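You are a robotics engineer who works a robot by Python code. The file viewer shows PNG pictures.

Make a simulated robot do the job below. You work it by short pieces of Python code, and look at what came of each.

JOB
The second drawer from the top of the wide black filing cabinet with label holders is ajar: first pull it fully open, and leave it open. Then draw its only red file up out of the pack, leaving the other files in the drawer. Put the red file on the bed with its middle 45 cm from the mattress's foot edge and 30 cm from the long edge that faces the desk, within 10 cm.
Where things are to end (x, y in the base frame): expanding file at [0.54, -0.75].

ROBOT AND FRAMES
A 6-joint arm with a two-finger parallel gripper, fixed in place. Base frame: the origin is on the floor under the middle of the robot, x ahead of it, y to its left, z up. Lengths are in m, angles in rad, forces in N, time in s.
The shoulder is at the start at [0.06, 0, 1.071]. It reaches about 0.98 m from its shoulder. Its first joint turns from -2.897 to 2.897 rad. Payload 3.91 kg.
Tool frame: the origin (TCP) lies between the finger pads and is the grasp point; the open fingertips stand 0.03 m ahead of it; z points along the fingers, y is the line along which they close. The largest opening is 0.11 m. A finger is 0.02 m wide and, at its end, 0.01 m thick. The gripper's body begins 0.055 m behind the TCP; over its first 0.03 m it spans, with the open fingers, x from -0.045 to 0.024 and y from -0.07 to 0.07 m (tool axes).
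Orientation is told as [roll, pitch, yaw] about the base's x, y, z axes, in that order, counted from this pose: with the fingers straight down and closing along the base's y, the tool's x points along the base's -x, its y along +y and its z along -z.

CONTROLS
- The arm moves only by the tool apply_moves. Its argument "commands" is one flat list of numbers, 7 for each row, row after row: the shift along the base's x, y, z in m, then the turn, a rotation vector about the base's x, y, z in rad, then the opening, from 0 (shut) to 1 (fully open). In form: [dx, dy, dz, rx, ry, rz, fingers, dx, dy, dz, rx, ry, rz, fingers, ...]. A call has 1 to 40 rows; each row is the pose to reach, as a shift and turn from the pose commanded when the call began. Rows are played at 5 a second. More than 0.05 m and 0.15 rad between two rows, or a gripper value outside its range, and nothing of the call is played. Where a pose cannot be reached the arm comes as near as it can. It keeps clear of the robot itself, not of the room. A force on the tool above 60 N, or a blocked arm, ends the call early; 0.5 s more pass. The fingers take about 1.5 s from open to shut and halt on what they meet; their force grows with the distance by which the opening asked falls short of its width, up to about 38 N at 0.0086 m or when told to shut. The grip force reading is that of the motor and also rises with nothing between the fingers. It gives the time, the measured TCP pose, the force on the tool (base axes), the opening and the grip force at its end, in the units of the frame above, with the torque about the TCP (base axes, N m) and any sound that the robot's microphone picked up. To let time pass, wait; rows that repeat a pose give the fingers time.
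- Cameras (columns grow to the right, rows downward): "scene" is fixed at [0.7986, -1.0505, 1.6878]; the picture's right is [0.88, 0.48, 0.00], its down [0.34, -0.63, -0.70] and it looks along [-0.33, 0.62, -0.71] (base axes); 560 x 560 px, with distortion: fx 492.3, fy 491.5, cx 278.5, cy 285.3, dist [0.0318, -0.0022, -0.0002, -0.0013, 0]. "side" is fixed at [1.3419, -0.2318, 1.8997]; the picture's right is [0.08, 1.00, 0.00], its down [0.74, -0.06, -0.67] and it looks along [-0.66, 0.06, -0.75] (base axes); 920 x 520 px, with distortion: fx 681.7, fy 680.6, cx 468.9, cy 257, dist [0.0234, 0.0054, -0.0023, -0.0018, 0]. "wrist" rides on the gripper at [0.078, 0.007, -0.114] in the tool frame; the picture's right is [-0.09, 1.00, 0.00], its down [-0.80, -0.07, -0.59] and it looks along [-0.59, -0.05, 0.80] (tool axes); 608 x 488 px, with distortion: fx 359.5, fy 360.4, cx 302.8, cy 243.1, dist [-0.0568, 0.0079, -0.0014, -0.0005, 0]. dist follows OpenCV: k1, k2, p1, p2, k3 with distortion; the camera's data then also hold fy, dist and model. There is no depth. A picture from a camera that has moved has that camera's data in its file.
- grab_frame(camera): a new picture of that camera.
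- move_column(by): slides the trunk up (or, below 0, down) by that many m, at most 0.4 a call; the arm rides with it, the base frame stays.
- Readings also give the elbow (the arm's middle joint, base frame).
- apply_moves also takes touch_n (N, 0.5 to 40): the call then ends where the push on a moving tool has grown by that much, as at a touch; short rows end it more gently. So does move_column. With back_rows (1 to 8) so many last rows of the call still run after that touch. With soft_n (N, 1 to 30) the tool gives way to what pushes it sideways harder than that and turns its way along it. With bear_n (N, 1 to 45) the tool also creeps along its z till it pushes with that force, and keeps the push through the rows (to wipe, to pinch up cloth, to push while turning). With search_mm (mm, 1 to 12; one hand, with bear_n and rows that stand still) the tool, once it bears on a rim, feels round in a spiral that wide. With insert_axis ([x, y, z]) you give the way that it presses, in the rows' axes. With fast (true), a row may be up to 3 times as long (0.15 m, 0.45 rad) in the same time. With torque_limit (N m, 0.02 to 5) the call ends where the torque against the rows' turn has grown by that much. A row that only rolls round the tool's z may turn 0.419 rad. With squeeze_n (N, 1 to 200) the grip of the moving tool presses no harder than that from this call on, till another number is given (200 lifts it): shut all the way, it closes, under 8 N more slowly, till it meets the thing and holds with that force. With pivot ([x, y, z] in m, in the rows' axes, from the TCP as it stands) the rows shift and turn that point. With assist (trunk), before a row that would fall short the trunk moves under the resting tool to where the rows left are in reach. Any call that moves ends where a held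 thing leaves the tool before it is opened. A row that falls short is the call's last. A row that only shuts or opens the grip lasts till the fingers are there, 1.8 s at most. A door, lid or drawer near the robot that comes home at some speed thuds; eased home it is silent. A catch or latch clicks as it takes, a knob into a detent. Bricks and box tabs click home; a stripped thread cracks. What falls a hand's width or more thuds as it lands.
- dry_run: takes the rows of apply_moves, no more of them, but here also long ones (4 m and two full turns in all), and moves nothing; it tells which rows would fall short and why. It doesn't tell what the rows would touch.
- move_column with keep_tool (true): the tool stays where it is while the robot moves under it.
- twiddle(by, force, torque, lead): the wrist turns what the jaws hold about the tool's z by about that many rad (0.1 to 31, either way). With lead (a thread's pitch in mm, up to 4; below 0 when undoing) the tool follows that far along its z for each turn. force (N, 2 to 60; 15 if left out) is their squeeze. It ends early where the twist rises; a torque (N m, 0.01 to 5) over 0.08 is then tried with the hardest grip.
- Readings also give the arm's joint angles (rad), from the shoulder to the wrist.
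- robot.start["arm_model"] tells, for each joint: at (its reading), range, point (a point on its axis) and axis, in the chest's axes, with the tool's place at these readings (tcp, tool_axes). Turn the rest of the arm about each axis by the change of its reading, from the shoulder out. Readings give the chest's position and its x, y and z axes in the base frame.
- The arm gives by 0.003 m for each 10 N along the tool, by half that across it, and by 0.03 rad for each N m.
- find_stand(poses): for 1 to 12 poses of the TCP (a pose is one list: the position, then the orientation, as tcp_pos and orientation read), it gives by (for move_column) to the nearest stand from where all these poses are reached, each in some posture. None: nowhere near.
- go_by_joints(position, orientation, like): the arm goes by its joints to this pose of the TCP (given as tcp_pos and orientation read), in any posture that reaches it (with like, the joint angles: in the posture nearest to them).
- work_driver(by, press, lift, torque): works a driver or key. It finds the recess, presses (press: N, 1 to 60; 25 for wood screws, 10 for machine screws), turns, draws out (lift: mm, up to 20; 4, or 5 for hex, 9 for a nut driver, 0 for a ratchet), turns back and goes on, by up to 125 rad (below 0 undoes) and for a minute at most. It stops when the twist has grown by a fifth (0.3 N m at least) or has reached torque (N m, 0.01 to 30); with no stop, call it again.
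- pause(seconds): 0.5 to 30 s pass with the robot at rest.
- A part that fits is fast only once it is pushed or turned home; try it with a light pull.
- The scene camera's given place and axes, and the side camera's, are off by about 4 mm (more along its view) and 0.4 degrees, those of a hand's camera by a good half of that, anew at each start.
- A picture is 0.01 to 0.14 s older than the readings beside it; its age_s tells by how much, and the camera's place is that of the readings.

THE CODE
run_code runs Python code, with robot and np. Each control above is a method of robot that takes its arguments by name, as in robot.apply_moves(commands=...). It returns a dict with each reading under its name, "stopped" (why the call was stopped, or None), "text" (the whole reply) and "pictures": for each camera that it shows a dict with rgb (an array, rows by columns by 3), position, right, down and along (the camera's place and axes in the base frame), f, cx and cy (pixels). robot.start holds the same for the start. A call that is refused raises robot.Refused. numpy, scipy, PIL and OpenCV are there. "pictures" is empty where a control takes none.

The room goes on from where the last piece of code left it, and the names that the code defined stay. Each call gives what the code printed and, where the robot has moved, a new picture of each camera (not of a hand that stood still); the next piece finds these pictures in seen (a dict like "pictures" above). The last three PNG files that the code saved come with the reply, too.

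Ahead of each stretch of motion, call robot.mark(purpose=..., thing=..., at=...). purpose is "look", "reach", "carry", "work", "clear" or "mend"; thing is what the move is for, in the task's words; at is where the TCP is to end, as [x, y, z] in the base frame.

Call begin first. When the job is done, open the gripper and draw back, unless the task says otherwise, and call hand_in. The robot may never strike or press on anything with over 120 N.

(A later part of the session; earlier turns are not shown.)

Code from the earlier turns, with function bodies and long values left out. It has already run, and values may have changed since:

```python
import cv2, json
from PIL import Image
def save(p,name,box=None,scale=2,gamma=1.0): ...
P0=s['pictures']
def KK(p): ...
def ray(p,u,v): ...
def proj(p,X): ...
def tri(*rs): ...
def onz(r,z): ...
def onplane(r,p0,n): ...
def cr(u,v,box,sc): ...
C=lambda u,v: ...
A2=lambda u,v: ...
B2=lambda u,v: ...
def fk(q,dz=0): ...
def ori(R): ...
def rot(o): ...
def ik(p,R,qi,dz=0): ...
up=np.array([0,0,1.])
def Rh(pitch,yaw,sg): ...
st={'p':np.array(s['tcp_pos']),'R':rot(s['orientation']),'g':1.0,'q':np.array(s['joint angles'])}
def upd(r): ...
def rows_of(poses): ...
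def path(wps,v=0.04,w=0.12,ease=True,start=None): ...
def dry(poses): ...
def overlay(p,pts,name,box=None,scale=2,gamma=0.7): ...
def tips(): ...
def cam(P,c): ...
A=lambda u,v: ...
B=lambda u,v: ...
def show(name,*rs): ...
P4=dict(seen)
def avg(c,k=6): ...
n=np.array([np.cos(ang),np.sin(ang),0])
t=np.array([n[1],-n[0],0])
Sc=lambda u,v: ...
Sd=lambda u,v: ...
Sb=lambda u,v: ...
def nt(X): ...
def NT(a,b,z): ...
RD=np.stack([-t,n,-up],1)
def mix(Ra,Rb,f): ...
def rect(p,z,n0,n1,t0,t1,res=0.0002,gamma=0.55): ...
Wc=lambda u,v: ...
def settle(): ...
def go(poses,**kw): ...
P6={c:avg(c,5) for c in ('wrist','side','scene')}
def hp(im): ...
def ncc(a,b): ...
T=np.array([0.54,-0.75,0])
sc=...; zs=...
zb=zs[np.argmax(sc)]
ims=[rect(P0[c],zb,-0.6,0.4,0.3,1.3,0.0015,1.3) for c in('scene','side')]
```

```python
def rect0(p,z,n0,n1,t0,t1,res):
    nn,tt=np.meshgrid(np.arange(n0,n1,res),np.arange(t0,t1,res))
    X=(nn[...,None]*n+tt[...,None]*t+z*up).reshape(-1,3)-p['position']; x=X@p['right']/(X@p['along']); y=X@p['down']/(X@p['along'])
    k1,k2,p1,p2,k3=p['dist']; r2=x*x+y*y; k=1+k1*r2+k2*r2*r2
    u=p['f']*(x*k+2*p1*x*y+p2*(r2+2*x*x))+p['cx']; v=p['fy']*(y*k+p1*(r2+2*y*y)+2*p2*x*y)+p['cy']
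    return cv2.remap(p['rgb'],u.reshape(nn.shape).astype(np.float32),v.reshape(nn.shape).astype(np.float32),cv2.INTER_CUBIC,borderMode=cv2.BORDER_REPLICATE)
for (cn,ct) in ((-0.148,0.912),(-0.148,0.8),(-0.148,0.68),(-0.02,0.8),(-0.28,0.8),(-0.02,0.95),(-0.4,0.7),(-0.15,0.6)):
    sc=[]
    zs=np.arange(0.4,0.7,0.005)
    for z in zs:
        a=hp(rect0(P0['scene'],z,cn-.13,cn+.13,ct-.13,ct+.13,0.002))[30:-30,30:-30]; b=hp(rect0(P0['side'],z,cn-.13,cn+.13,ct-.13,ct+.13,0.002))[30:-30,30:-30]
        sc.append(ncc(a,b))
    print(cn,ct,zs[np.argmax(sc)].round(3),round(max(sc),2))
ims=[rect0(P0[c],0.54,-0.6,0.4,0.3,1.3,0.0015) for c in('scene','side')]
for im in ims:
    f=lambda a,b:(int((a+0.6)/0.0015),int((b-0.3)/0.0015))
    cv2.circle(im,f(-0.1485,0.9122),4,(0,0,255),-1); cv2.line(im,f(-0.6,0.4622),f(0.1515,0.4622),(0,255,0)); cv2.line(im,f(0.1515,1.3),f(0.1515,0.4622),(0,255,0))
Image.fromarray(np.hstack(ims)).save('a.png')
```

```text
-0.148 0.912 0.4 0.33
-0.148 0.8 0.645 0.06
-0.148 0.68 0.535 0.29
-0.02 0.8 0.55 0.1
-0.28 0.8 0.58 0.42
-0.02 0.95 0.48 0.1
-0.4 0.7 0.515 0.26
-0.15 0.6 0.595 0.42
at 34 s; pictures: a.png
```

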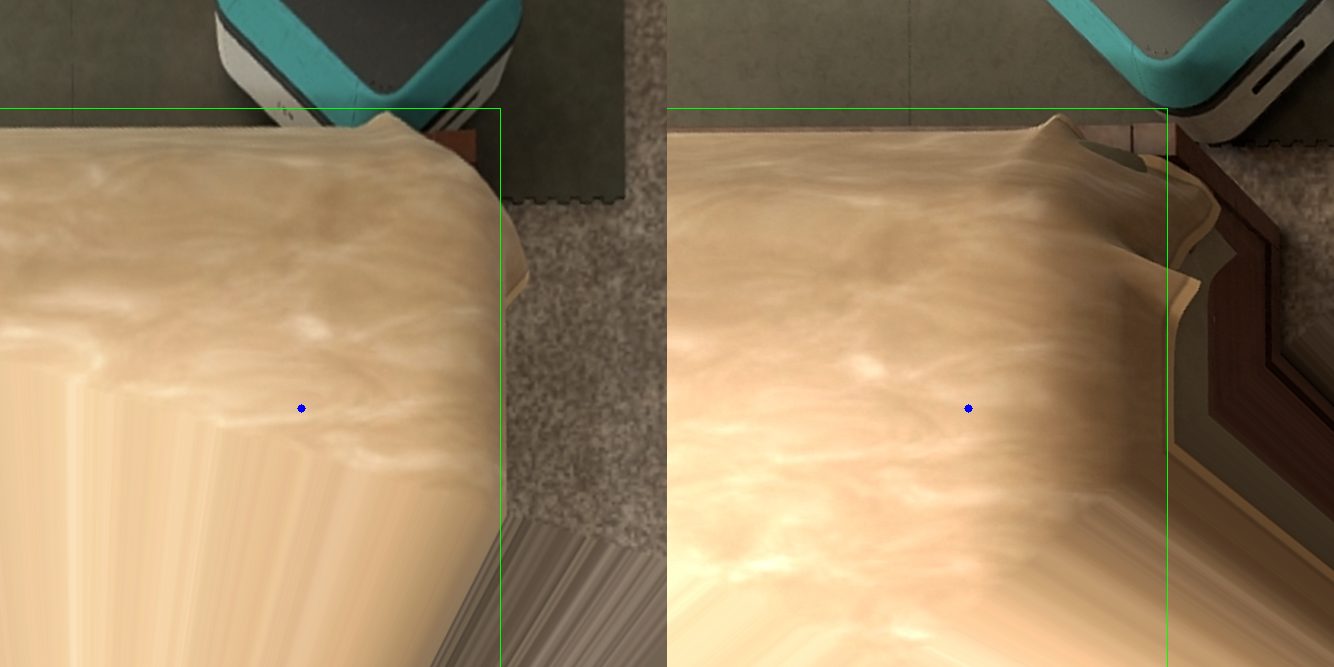

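```python
zs=np.arange(0.62,0.82,0.004)
for ct in (0.62,0.7,0.78,0.86,0.94,1.02):
    row=[]
    for cn in (-0.35,-0.25,-0.15,-0.05,0.03):
        sc=[]
        for z in zs:
            a=hp(rect0(P0['scene'],z,cn-.1,cn+.1,ct-.1,ct+.1,0.002))[25:-25,25:-25]; b=hp(rect0(P0['side'],z,cn-.1,cn+.1,ct-.1,ct+.1,0.002))[25:-25,25:-25]
            sc.append(ncc(a,b))
        row.append('%.3f(%.2f)'%(zs[np.argmax(sc)],max(sc)))
    print(ct,row)
ims=[rect0(P0[c],0.745,-0.6,0.4,0.3,1.3,0.0015) for c in('scene','side')]
for im in ims:
    cv2.circle(im,f(-0.1485,0.9122),4,(0,0,255),-1); cv2.line(im,f(-0.6,0.4622),f(0.1515,0.4622),(0,255,0)); cv2.line(im,f(0.1515,1.3),f(0.1515,0.4622),(0,255,0))
Image.fromarray(np.hstack(ims)).save('a.png')
show('post corner',ray(P0['scene'],294.5,351.5),ray(P0['side'],439,363),ray(P0['wrist'],308,13))
overlay(P0['side'],[NT(0.1515,0.4622,z) for z in (0.3,0.4,0.5,0.6)]+[NT(0.1515,0.7,z) for z in (0.3,0.4,0.5,0.6)],'b.png',(200,250,480,520),4,0.7)
```

```text
0.62 ['0.652(0.30)', '0.816(-0.04)', '0.620(0.07)', '0.784(0.41)', '0.620(0.12)']
0.7 ['0.724(0.44)', '0.724(0.50)', '0.736(0.84)', '0.732(0.59)', '0.716(0.27)']
0.78 ['0.756(0.88)', '0.756(0.72)', '0.748(0.80)', '0.748(0.75)', '0.740(0.75)']
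0.86 ['0.756(0.93)', '0.748(0.70)', '0.748(0.84)', '0.752(0.69)', '0.748(0.59)']
0.94 ['0.752(0.67)', '0.752(0.67)', '0.748(0.80)', '0.748(0.76)', '0.760(0.71)']
1.02 ['0.732(0.24)', '0.756(0.46)', '0.796(0.68)', '0.760(0.72)', '0.764(0.69)']
post corner [ 0.4122 -0.225   0.4727] n,t 0.1324 0.4506 [0.0037 0.0032 0.0047]
at 34 s; pictures: a.png, b.png
```

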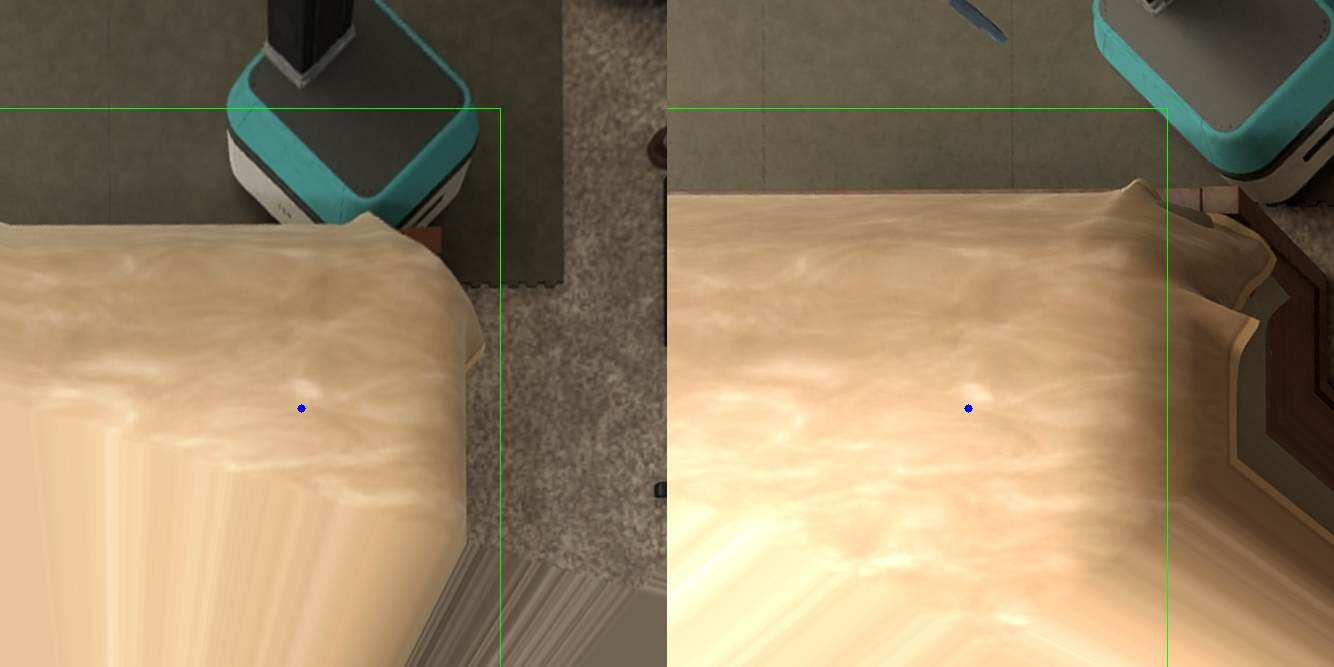

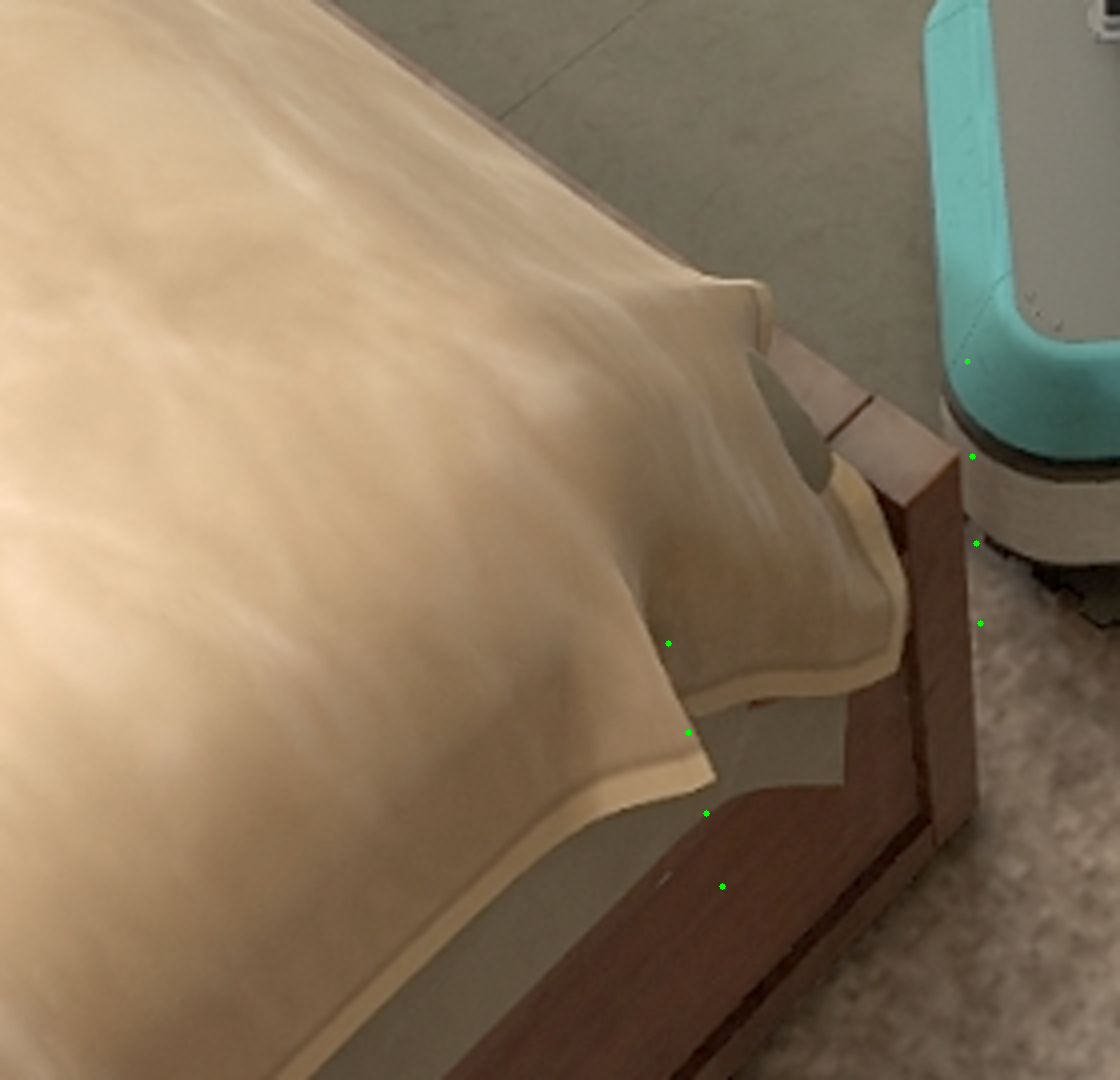

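```python
pa=path([(NT(0.643,0.215,1.21),RD,0)],v=0.02)
d=robot.dry_run(commands=rows_of(pa))['text'];print(d)
if d.startswith('every'): r=go(pa)
```

```text
every row is in reach
time_s: 37.4
tcp_pos: [0.6081, 0.3035, 1.2094]
orientation: [0.002, 0.0, -0.788]
wrist_force: [0.2, -0.6, -5.0]
torque: [0.02, -0.06, 0.01]
opening: 0.0027
finger_force: 38.0
joint angles: [-0.508, 0.592, 0.0, 1.018, 0.0, 1.531, 1.297]
elbow: [0.2824, 0.1251, 1.3817]
joints allow a turn about the tool's z of: [1.571, -4.189]
trunk travel left (down, up): [-0.496, 0.114]
chest position: [-0.0002, -0.0004, 1.0802]
chest axes: [[1.0, 0.0, -0.0005], [0.0, 1.0, -0.0002], [0.0005, 0.0002, 1.0]]
at 37 s; pictures: scene, wrist, side
```

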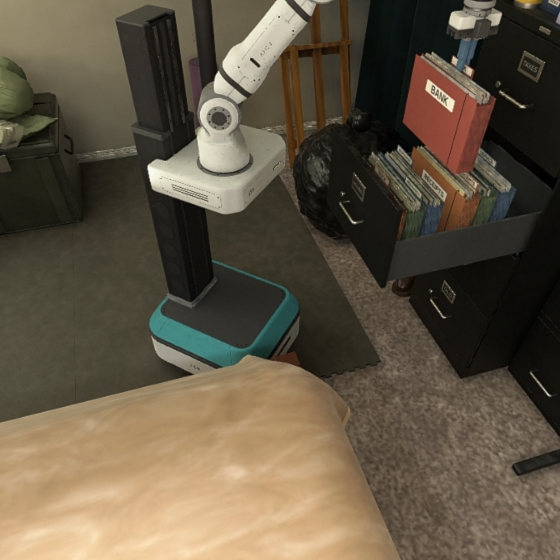

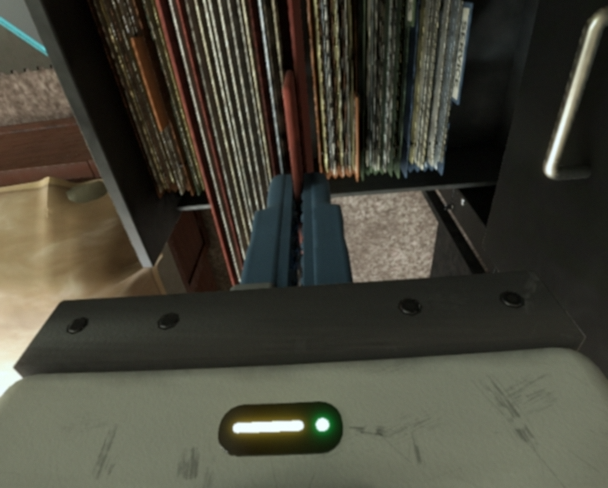

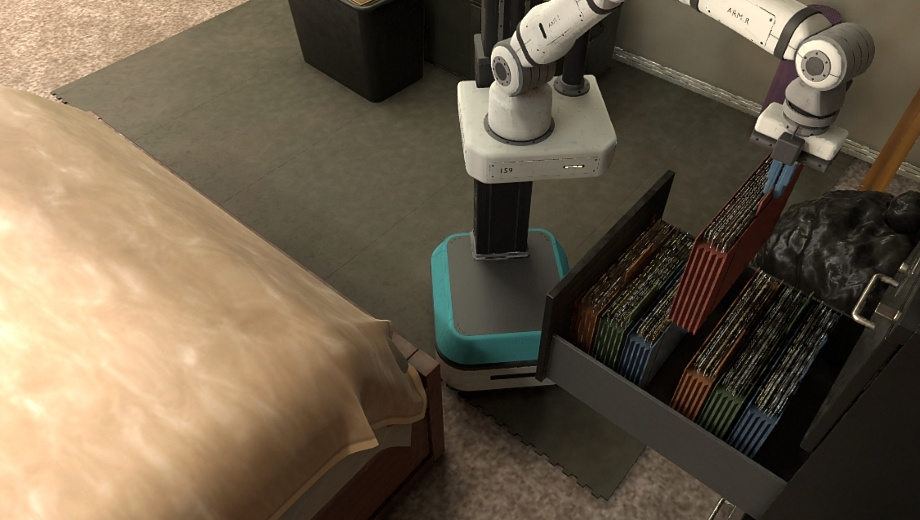

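```python
P8=dict(seen)
FB=np.array([[x,y,z] for x in(-0.15,0.15) for y in(-0.047,0.005) for z in(0.041,0.235)])
def corners(p,R): return p+FB@R.T
overlay(cam(P8,'scene'),corners(st['p'],st['R']),'a.png',(380,20,520,200),6,0.7)
overlay(cam(P8,'side'),corners(st['p'],st['R']),'b.png',(640,130,840,350),5,0.7)
```

```text
at 37 s; pictures: a.png, b.png
```

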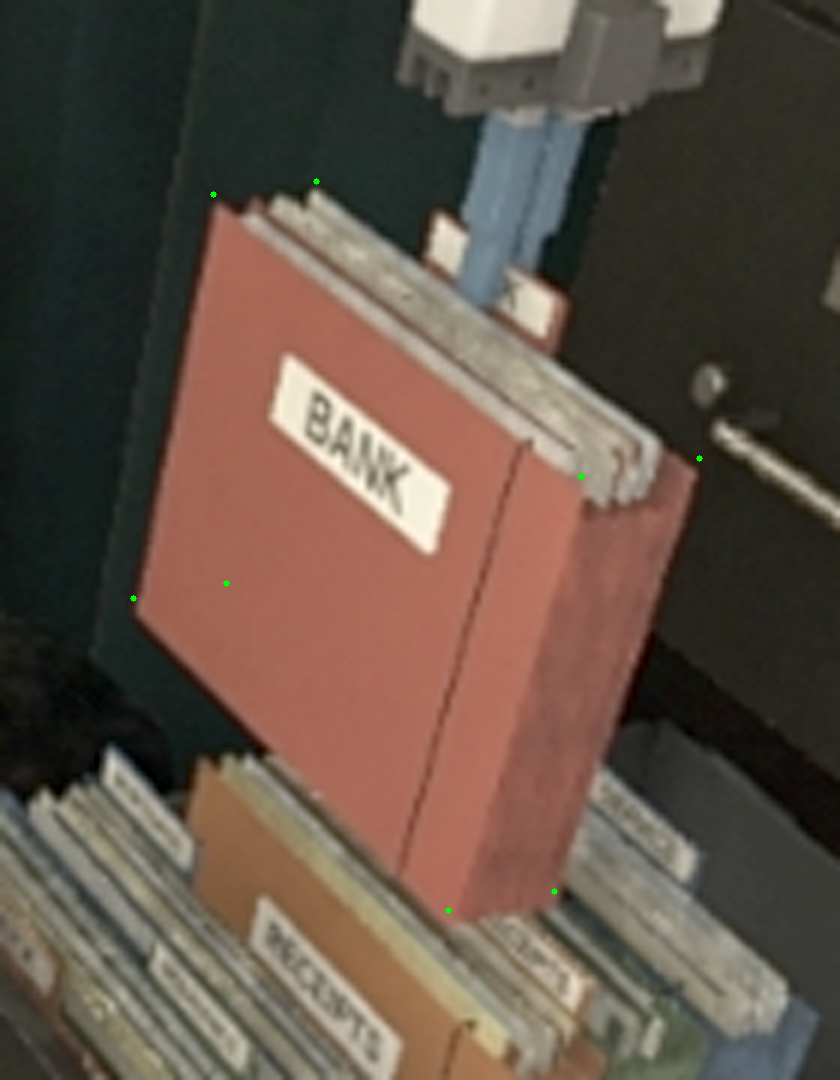

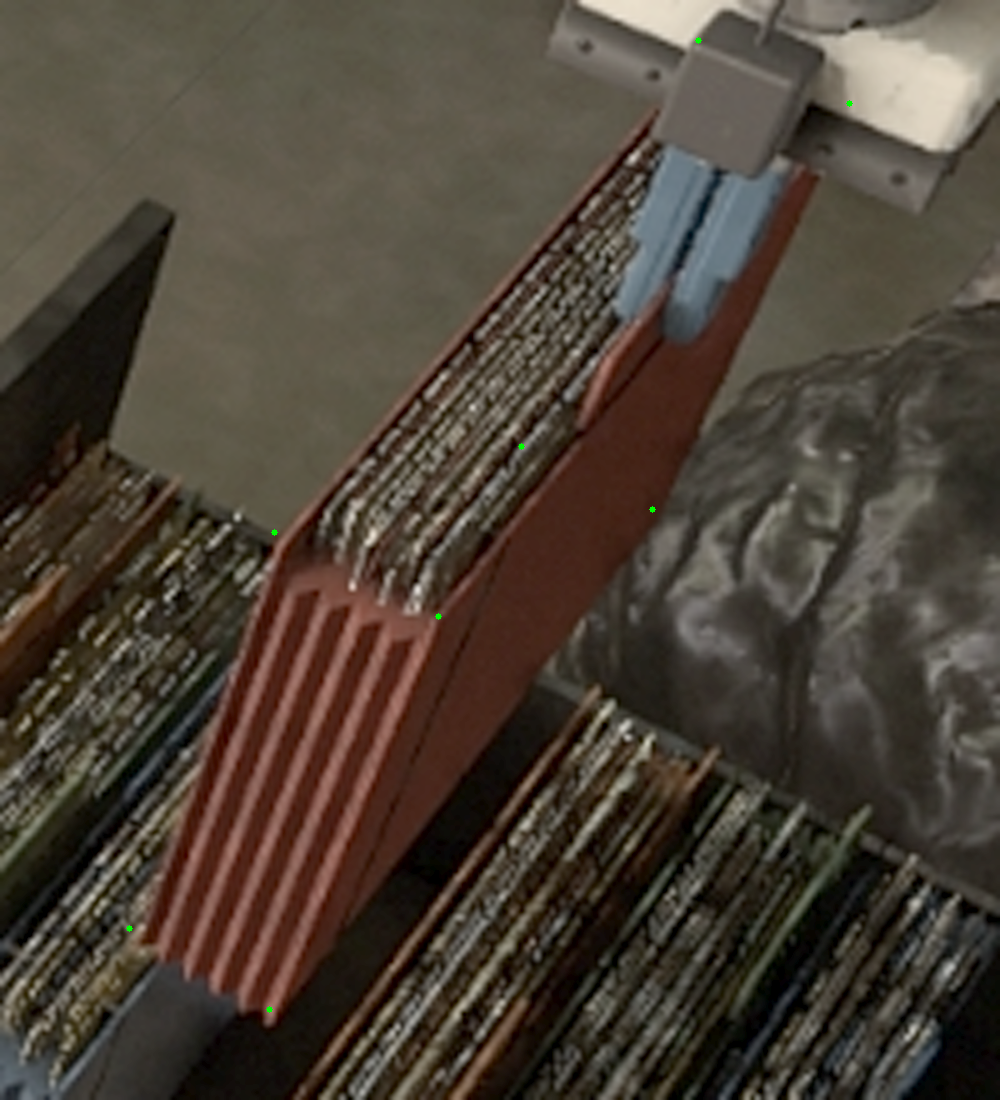

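```python
FB=np.array([[x,y,z] for x in(-0.15,0.15) for y in(-0.045,0.005) for z in(0.045,0.242)])
Et=np.array([0,-0.045,0.242])
def Rt(az,th):
    az=np.radians(az);th=np.radians(th);u=np.array([np.cos(az),np.sin(az),0])
    z=u*np.sin(th)-up*np.cos(th);y=u*np.cos(th)+up*np.sin(th);return np.stack([np.cross(y,z),y,z],1)
M=NT(-0.165,0.925,0);print(M)
def PE(du,z,th,g=0,az=-45):
    R=Rt(az,th);return (M+t*du+up*z-R@Et,R,g)
def pol(r_,a,z): a=np.radians(a);return np.array([0.06+r_*np.cos(a),r_*np.sin(a),z])
carry=path([(pol(0.64,10,1.215),Rt(27,0),0),(pol(0.655,-20,1.21),Rt(-3,3),0),(pol(0.70,-45,1.13),Rt(-29,10),0),PE(-0.07,0.79,24)],v=0.035,w=0.1)
lay=path([PE(0.03,0.772,39),PE(0.10,0.765,52)],v=0.02,w=0.05,start=carry[-1])
piv=[PE(0.10,0.75,a) for a in np.arange(52,88,3)]
q=st['q'];print(len(carry),len(lay))
for p_,R_,g_ in carry+lay+piv:
    q,e=ik(p_,R_,q); c=np.array([nt(x) for x in corners(p_,R_)])
    print(nt(p_),q.round(2),round(e,3),c.min(0))
print(robot.dry_run(commands=rows_of(carry[::3]+lay+piv))['text'])
```

```text
[ 0.5374 -0.7707  0.    ]
32 11
[0.641  0.2244 1.2103] [-0.49  0.59  0.    1.01  0.    1.54  1.29] 0.0 [0.5939 0.0738 0.9683]
[0.6349 0.2525 1.2114] [-0.44  0.61  0.    0.99  0.    1.55  1.28] 0.0 [0.5818 0.1003 0.9694]
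[0.626  0.2898 1.2126] [-0.38  0.62  0.    0.95  0.    1.56  1.28] 0.0 [0.5649 0.1358 0.9706]
[0.6152 0.3258 1.2136] [-0.33  0.64  0.    0.92  0.    1.58  1.28] 0.0 [0.5464 0.1704 0.9716]
[0.6014 0.3593 1.2144] [-0.27  0.66  0.    0.89  0.    1.59  1.27] 0.0 [0.525  0.2032 0.9724]
[0.5836 0.3895 1.2149] [-0.22  0.66  0.    0.89  0.    1.59  1.27] 0.0 [0.4999 0.2329 0.9729]
[0.5608 0.4154 1.215 ] [-0.16  0.64  0.    0.92  0.    1.58  1.28] 0.0 [0.4699 0.259  0.9729]
[0.5355 0.4402 1.2149] [-0.11  0.62  0.    0.96  0.    1.56  1.28] 0.0 [0.4378 0.2845 0.9724]
[0.5094 0.4654 1.2147] [-0.05  0.6   0.    0.99  0.    1.54  1.28] 0.0 [0.4051 0.3109 0.9718]
[0.4826 0.4907 1.2144] [0.01 0.59 0.   1.   0.   1.53 1.27] 0.0 [0.3721 0.338  0.9711]
[0.4553 0.516  1.2139] [0.07 0.59 0.   1.01 0.   1.52 1.27] 0.0 [0.339  0.3655 0.9704]
[0.4278 0.5411 1.2133] [0.13 0.59 0.   1.01 0.01 1.51 1.27] 0.0 [0.3059 0.3934 0.9696]
[0.4002 0.5659 1.2127] [0.19 0.6  0.   1.   0.01 1.51 1.27] 0.0 [0.2732 0.4213 0.9688]
[0.3728 0.59   1.2119] [0.24 0.62 0.   0.97 0.01 1.51 1.26] 0.0 [0.2411 0.4492 0.9679]
[0.3458 0.6135 1.211 ] [0.3  0.64 0.   0.94 0.01 1.52 1.27] 0.0 [0.2097 0.4768 0.967 ]
[0.3194 0.636  1.21  ] [0.35 0.66 0.   0.89 0.02 1.53 1.27] 0.0 [0.1794 0.5039 0.966 ]
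[0.2917 0.6561 1.2074] [0.4  0.68 0.   0.87 0.02 1.52 1.27] 0.0 [0.1486 0.5293 0.9625]
[0.2615 0.6729 1.2018] [0.46 0.69 0.   0.88 0.02 1.5  1.27] 0.0 [0.1156 0.5517 0.9562]
[0.2291 0.6869 1.1938] [0.51 0.69 0.   0.9  0.02 1.46 1.27] 0.0 [0.0808 0.5718 0.9477]
[0.1953 0.6989 1.184 ] [0.56 0.68 0.   0.93 0.03 1.42 1.27] 0.0 [0.045  0.5901 0.9375]
[0.1606 0.7093 1.1727] [0.62 0.68 0.   0.96 0.03 1.37 1.27] 0.0 [0.0088 0.6073 0.926 ]
[0.1257 0.7189 1.1606] [0.67 0.69 0.   0.99 0.04 1.33 1.27] 0.0 [-0.0273  0.6239  0.9138]
[0.0912 0.7281 1.148 ] [0.72 0.7  0.   1.   0.04 1.29 1.26] 0.0 [-0.0627  0.6404  0.9014]
[0.0576 0.7377 1.1356] [0.78 0.72 0.   1.   0.05 1.26 1.26] 0.0 [-0.0966  0.6576  0.8893]
[0.0254 0.7479 1.1235] [0.82 0.74 0.   1.   0.06 1.22 1.26] 0.0 [-0.1289  0.6755  0.877 ]
[-0.0066  0.7576  1.1103] [0.87 0.76 0.   1.   0.07 1.15 1.25] 0.0 [-0.1606  0.6932  0.8635]
[-0.0385  0.7668  1.0959] [0.91 0.78 0.   1.01 0.08 1.09 1.24] 0.0 [-0.1921  0.7104  0.8495]
[-0.0703  0.7753  1.0805] [0.96 0.81 0.   1.   0.1  1.03 1.23] 0.0 [-0.2233  0.7271  0.835 ]
[-0.102   0.7833  1.0642] [1.   0.84 0.   0.99 0.11 0.98 1.22] 0.0 [-0.2542  0.7435  0.8201]
[-0.1336  0.7908  1.0471] [1.04 0.88 0.   0.97 0.13 0.92 1.21] 0.0 [-0.2848  0.7594  0.8051]
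[-0.1572  0.796   1.0339] [1.07 0.91 0.   0.96 0.15 0.88 1.2 ] 0.0 [-0.3075  0.771   0.7938]
[-0.165   0.7977  1.0294] [1.08 0.92 0.   0.95 0.16 0.87 1.2 ] 0.0 [-0.315   0.7749  0.79  ]
[-0.165   0.8001  1.0274] [1.08 0.93 0.   0.95 0.16 0.85 1.19] 0.0 [-0.315   0.7781  0.7888]
[-0.165   0.8071  1.0212] [1.08 0.93 0.   0.97 0.19 0.8  1.17] 0.0 [-0.315   0.7875  0.7853]
[-0.165   0.8159  1.0129] [1.08 0.94 0.   0.99 0.23 0.72 1.14] 0.0 [-0.315   0.7997  0.7811]
[-0.165   0.8242  1.0043] [1.08 0.95 0.   1.   0.27 0.64 1.1 ] 0.0 [-0.315   0.8113  0.7774]
[-0.165   0.8319  0.9956] [1.08 0.96 0.   1.02 0.33 0.57 1.05] 0.0 [-0.315   0.8224  0.7742]
[-0.165   0.8389  0.9868] [1.08 0.98 0.   1.04 0.41 0.49 0.97] 0.0 [-0.315   0.8328  0.7716]
[-0.165   0.8454  0.9778] [1.08 0.99 0.   1.06 0.51 0.42 0.87] 0.0 [-0.315   0.8428  0.7693]
[-0.165   0.8515  0.9685] [1.08 1.01 0.   1.07 0.66 0.35 0.73] 0.0 [-0.315   0.8523  0.7675]
[-0.165   0.857   0.9591] [1.09 1.03 0.   1.09 0.86 0.3  0.53] 0.0 [-0.315   0.8613  0.766 ]
[-0.165   0.8608  0.9519] [1.09 1.04 0.   1.1  1.06 0.27 0.34] 0.0 [-0.315   0.8677  0.7652]
[-0.165   0.862   0.9495] [1.09 1.05 0.   1.1  1.14 0.26 0.26] 0.0 [-0.315   0.8698  0.765 ]
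[-0.165   0.862   0.9345] [1.09 1.07 0.   1.1  1.21 0.25 0.18] 0.0 [-0.315   0.8698  0.75  ]
[-0.165   0.8526  0.9257] [ 1.09  1.05  0.    1.18  1.68  0.25 -0.3 ] 0.0 [-0.315   0.8636  0.75  ]
[-0.165   0.8436  0.9164] [ 1.1   1.05  0.    1.25  2.06  0.3  -0.68] 0.0 [-0.315   0.8579  0.75  ]
[-0.165   0.8352  0.9067] [ 1.11  1.05  0.    1.3   2.3   0.38 -0.92] 0.0 [-0.315   0.8527  0.75  ]
[-0.165   0.8272  0.8965] [ 1.11  1.06  0.    1.35  2.44  0.46 -1.07] 0.0 [-0.315   0.8479  0.75  ]
[-0.165   0.8198  0.886 ] [ 1.12  1.08  0.    1.39  2.53  0.56 -1.17] 0.0 [-0.315   0.8437  0.75  ]
[-0.165   0.813   0.8751] [ 1.12  1.1   0.    1.41  2.6   0.65 -1.24] 0.0 [-0.315   0.8399  0.75  ]
[-0.165   0.8067  0.8638] [ 1.13  1.13  0.    1.43  2.64  0.74 -1.29] 0.0 [-0.315   0.8366  0.75  ]
[-0.165   0.8011  0.8522] [ 1.13  1.16  0.    1.44  2.67  0.83 -1.33] 0.0 [-0.315   0.8339  0.75  ]
[-0.165   0.796   0.8403] [ 1.14  1.19  0.    1.44  2.7   0.91 -1.36] 0.0 [-0.315   0.8316  0.75  ]
[-0.165   0.7916  0.8282] [ 1.14  1.23  0.    1.43  2.72  0.99 -1.38] 0.0 [-0.315   0.8299  0.75  ]
[-0.165   0.7878  0.8159] [ 1.14  1.28  0.    1.42  2.73  1.07 -1.4 ] 0.0 [-0.315   0.8287  0.75  ]
every row is in reach
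at 37 s; pictures: scene, wrist, side
```

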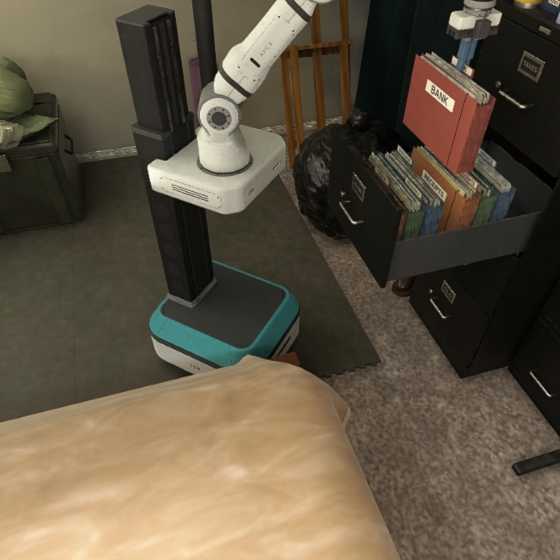

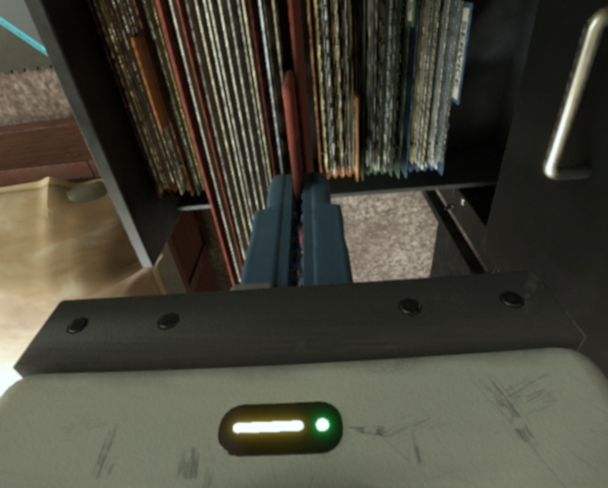

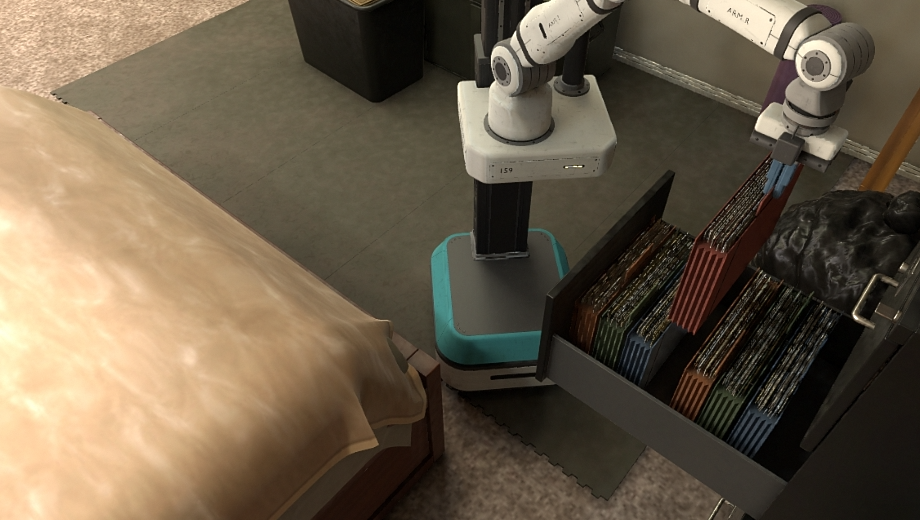

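```python
robot.mark(purpose='carry',thing='red file: lay it on the bed',at=PE(0.10,0.75,85)[0].tolist())
r=go(carry)
```

```text
time_s: 44.5
tcp_pos: [0.4497, -0.6799, 1.0292]
orientation: [0.417, -0.003, -2.361]
wrist_force: [0.4, -0.2, -4.7]
torque: [0.06, 0.13, 0.0]
opening: 0.0027
finger_force: 37.4
joint angles: [1.082, 0.909, 0.0, 0.979, 0.15, 0.857, 1.204]
elbow: [0.2184, -0.2994, 1.2858]
joints allow a turn about the tool's z of: [1.745, -4.189]
trunk travel left (down, up): [-0.496, 0.114]
chest position: [-0.0003, -0.001, 1.0802]
chest axes: [[1.0, 0.0, -0.0004], [0.0, 1.0, 0.0004], [0.0004, -0.0004, 1.0]]
at 45 s; pictures: scene, wrist, side
```

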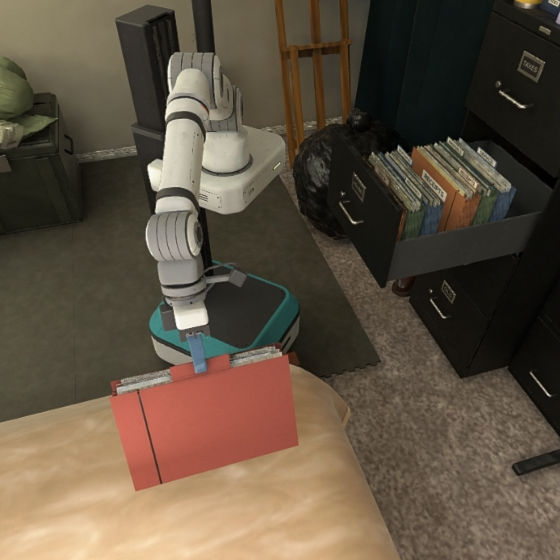

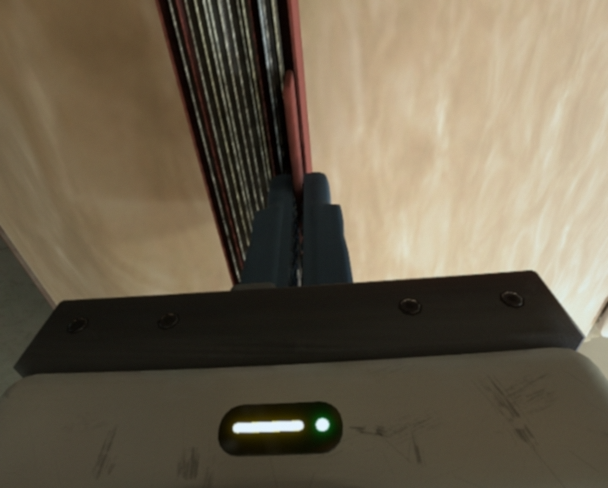

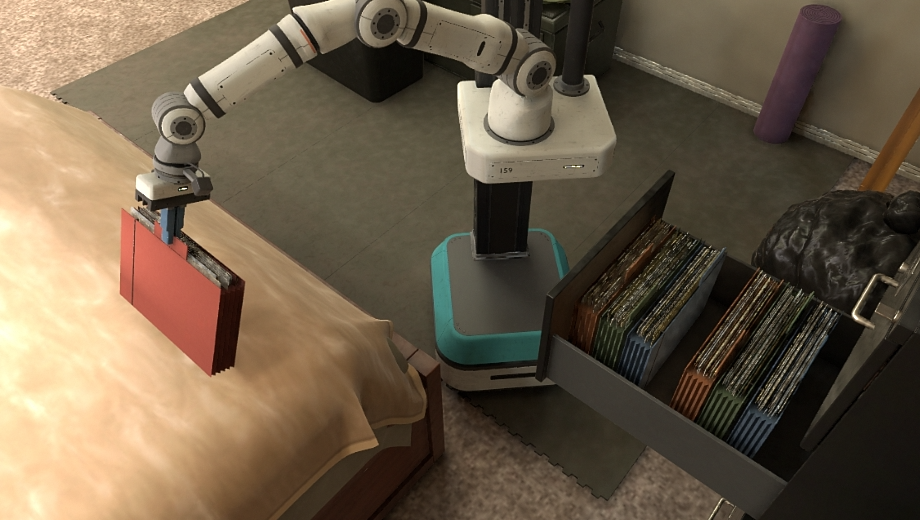

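```python
P9=dict(seen)
lay=path([PE(0.03,0.775,37),PE(0.10,0.768,45)],v=0.015,w=0.045)
d=robot.dry_run(commands=rows_of(lay+[PE(0.10,0.70,45)]))['text'];print(d)
if d.startswith('every'):
    r=go(lay)
    if not r['stopped'] and r['wrist_force'][2]<-3.5 and r['opening']<0.0045:
        r=go([PE(0.10,z,45) for z in np.arange(0.765,0.715,-0.003)],touch_n=2)
    print(nt(np.array(r['tcp_pos'])+rot(r['orientation'])@Et))
```

```text
every row is in reach
time_s: 47.0
tcp_pos: [0.5106, -0.7425, 0.9683]
orientation: [0.779, -0.003, -2.358]
wrist_force: [1.0, 0.3, -4.7]
torque: [0.19, 0.26, -0.02]
opening: 0.0027
finger_force: 38.4
joint angles: [1.072, 1.1, 0.0, 0.881, 0.468, 0.445, 0.937]
elbow: [0.2392, -0.3288, 1.2188]
joints allow a turn about the tool's z of: [2.094, -3.84]
trunk travel left (down, up): [-0.496, 0.114]
chest position: [-0.0003, -0.0011, 1.0802]
chest axes: [[1.0, 0.0, -0.0004], [0.0, 1.0, 0.0005], [0.0004, -0.0005, 1.0]]
time_s: 49.7
tcp_pos: [0.5103, -0.7412, 0.9433]
orientation: [0.79, 0.0, -2.356]
wrist_force: [0.6, -1.3, -3.5]
torque: [0.09, 0.11, 0.05]
opening: 0.0027
finger_force: 38.1
joint angles: [1.072, 1.129, 0.0, 0.902, 0.55, 0.393, 0.853]
elbow: [0.2406, -0.3317, 1.207]
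joints allow a turn about the tool's z of: [2.094, -3.84]
trunk travel left (down, up): [-0.496, 0.114]
chest position: [-0.0004, -0.0009, 1.0801]
chest axes: [[1.0, 0.0, -0.0003], [0.0, 1.0, 0.0003], [0.0003, -0.0003, 1.0]]
stopped in row 11: the force on the tool changed by as much as was asked; the commanded pose now lies on the row's line, as far along as the tool got
[-0.1632  1.0252  0.741 ]
at 50 s; pictures: scene, wrist, side
```

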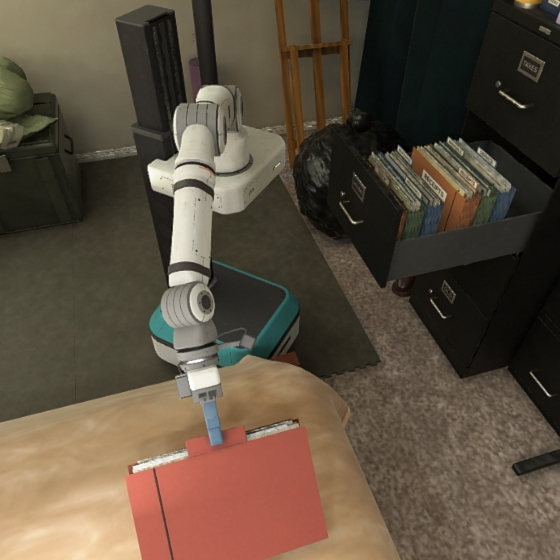

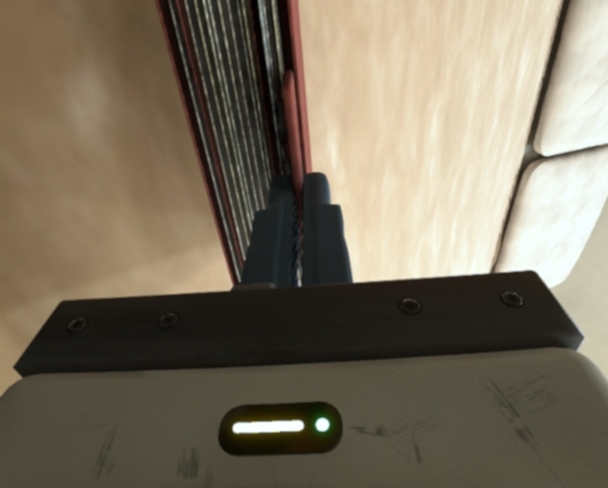

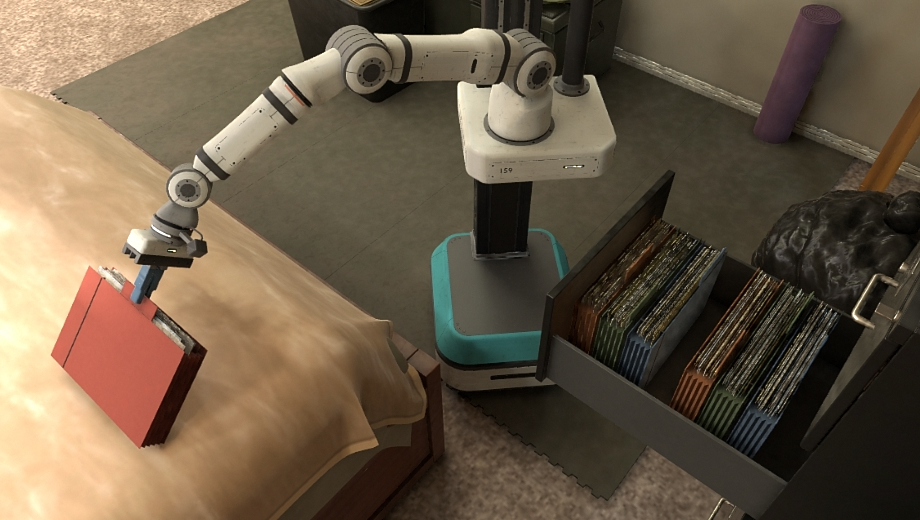

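```python
st['p'],st['R'],_=PE(0.10,0.741,45)
ths=[46,47.5,49,50.2,51.4,52.6,53.8,55,56.2,57.5,59,61,63.5,66,68.5,71,73.5,76,78,80,82,83.3,84]
piv=[PE(0.10,0.741,a) for a in ths]
d=robot.dry_run(commands=rows_of(piv))['text'];print(d)
if d.startswith('every'): r=go(piv)
```

```text
every row is in reach
time_s: 54.6
tcp_pos: [0.4416, -0.673, 0.8122]
orientation: [1.462, 0.001, -2.358]
wrist_force: [-0.3, -0.2, -0.5]
torque: [-0.1, -0.04, 0.0]
opening: 0.0027
finger_force: 38.0
joint angles: [1.148, 1.286, 0.0, 1.436, 2.728, 1.072, -1.403]
elbow: [0.2213, -0.3588, 1.1449]
joints allow a turn about the tool's z of: [4.363, -1.571]
trunk travel left (down, up): [-0.496, 0.114]
chest position: [-0.0007, -0.0005, 1.0802]
chest axes: [[1.0, 0.0, 0.0], [0.0, 1.0, -0.0001], [0.0, 0.0001, 1.0]]
at 55 s; pictures: scene, wrist, side
```

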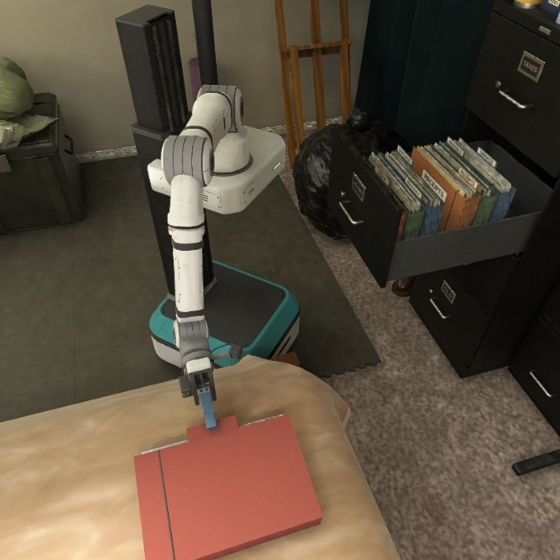

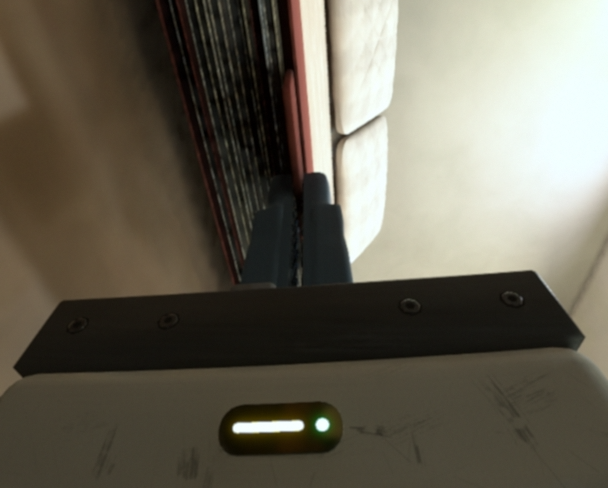

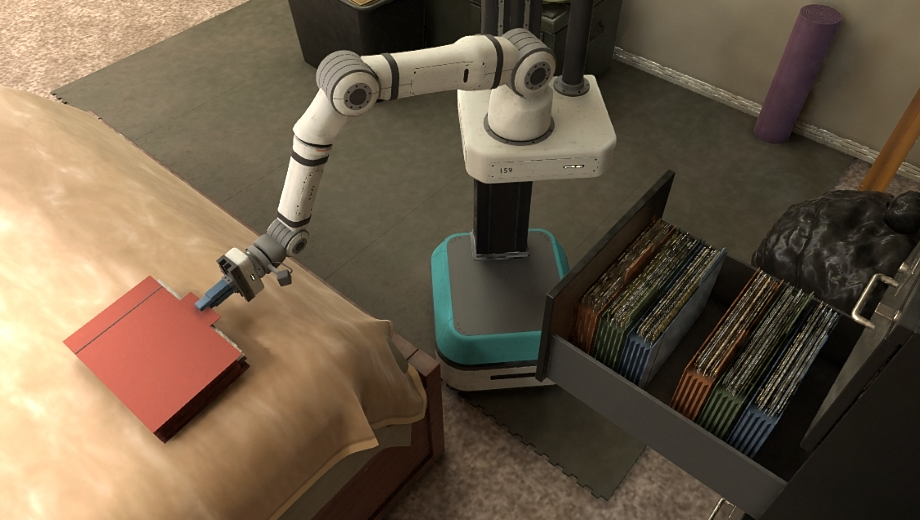

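```python
p=st['p'].copy();R=st['R'].copy()
end=p-t*0.14+up*0.13
robot.mark(purpose='clear',thing='red file',at=end.tolist())
r=go([(p-t*d,R,g) for d,g in ((0,0.08),(0.0005,0.17),(0.002,0.27),(0.003,0.38),(0.005,0.5),(0.006,0.62),(0.007,0.62))])
if not r['stopped']:
    pa=path([(p-t*0.04,R,0.62),(p-t*0.085+up*0.035,R,0.65),(end,R,1.0)],v=0.025)
    d=robot.dry_run(commands=rows_of(pa))['text'];print(d)
    if d.startswith('every') and abs(r['wrist_force'][2])<1.6: r=go(pa)
```

```text
time_s: 57.6
tcp_pos: [0.4357, -0.6664, 0.81]
orientation: [1.468, 0.0, -2.353]
wrist_force: [0.6, -0.1, 0.4]
torque: [0.0, -0.04, -0.01]
opening: 0.0676
finger_force: 0.1
joint angles: [1.154, 1.283, 0.0, 1.461, 2.726, 1.1, -1.414]
elbow: [0.2174, -0.3589, 1.149]
joints allow a turn about the tool's z of: [4.363, -1.571]
trunk travel left (down, up): [-0.496, 0.114]
chest position: [-0.0007, -0.0007, 1.0802]
chest axes: [[1.0, 0.0, 0.0], [0.0, 1.0, 0.0], [0.0, 0.0, 1.0]]
every row is in reach
time_s: 60.0
tcp_pos: [0.3425, -0.5736, 0.9407]
orientation: [1.463, -0.002, -2.361]
wrist_force: [0.4, 0.5, 0.6]
torque: [0.02, -0.01, -0.05]
opening: 0.1078
finger_force: 0.0
joint angles: [1.257, 0.857, 0.0, 2.047, 2.653, 1.251, -1.461]
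elbow: [0.162, -0.3109, 1.3044]
joints allow a turn about the tool's z of: [4.363, -1.571]
trunk travel left (down, up): [-0.496, 0.114]
chest position: [-0.0006, -0.0007, 1.0802]
chest axes: [[1.0, 0.0, -0.0001], [0.0, 1.0, 0.0001], [0.0001, -0.0001, 1.0]]
at 60 s; pictures: scene, wrist, side
```

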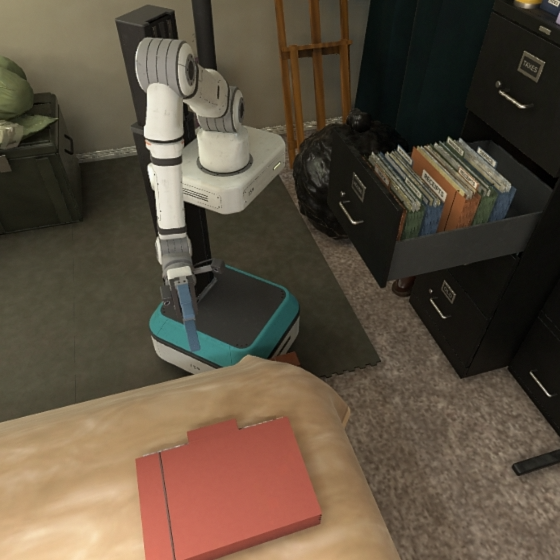

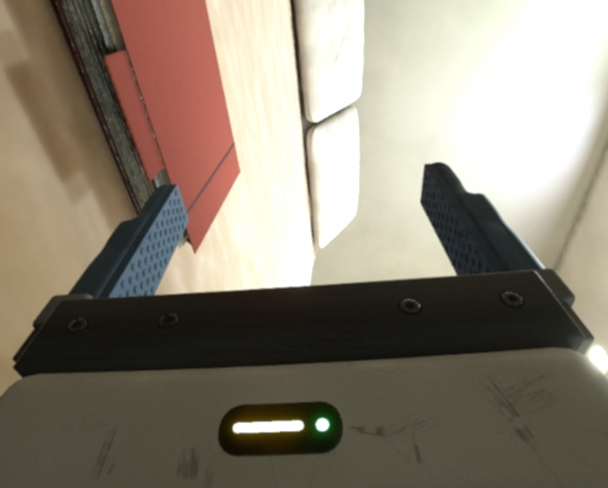

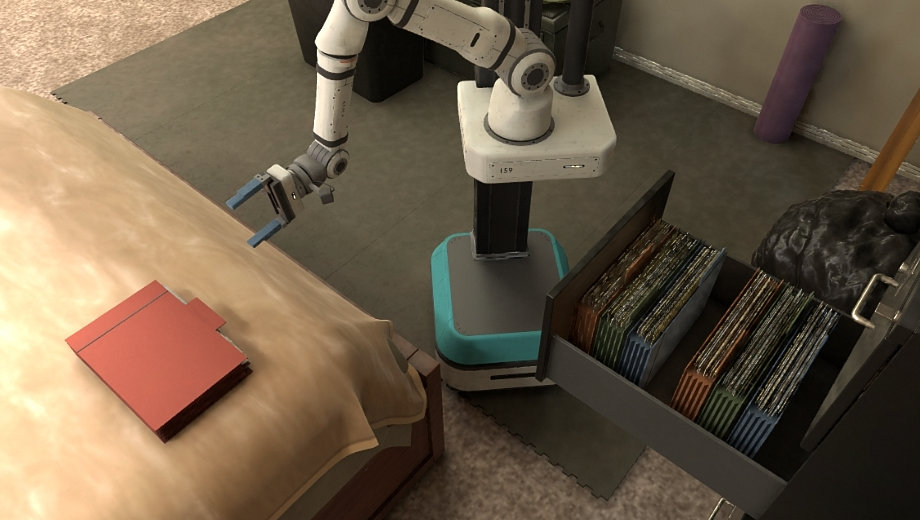

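```python
PF=dict(seen)
a=show('c1',ray(PF['scene'],136,459),ray(PF['side'],156,281))
b=show('c2',ray(PF['scene'],288,418),ray(PF['side'],247,356))
c=show('c3',ray(PF['scene'],322,513),ray(PF['side'],154,431))
m=(a+c)/2;print(m,nt(m),np.linalg.norm(m[:2]-[0.54,-0.75]))
print('from frame foot',m@t-0.4506,'from frame side',0.1324-m@n)
dd=np.abs(PF['side']['rgb'].astype(int)-P4['side']['rgb']).astype(np.uint8)
save(np.clip(dd.astype(int)*3,0,255).astype(np.uint8),'a.png',None,1.3)
```

```text
c1 [ 0.3649 -0.8086  0.7919] n,t -0.3138 0.8298 [0.0026 0.0026]
c2 [ 0.5744 -0.5957  0.7914] n,t -0.0151 0.8274 [0.0005 0.0005]
c3 [ 0.7164 -0.7337  0.7939] n,t -0.0122 1.0254 [0.0047 0.0047]
[ 0.5407 -0.7712  0.7929] [-0.163   0.9276  0.7929] 0.02117858592221348
from frame foot 0.4770000536841065 from frame side 0.29539678320852336
at 60 s; pictures: a.png
```

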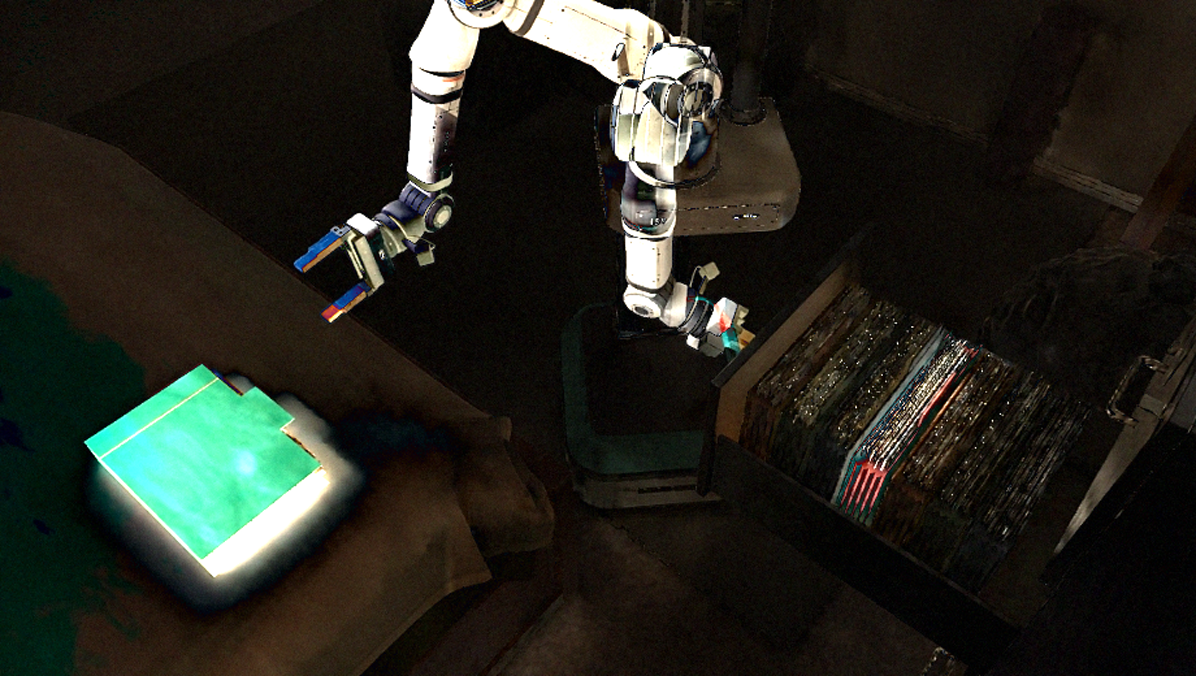

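Request:
hand_in()

```text
Handed in.
```

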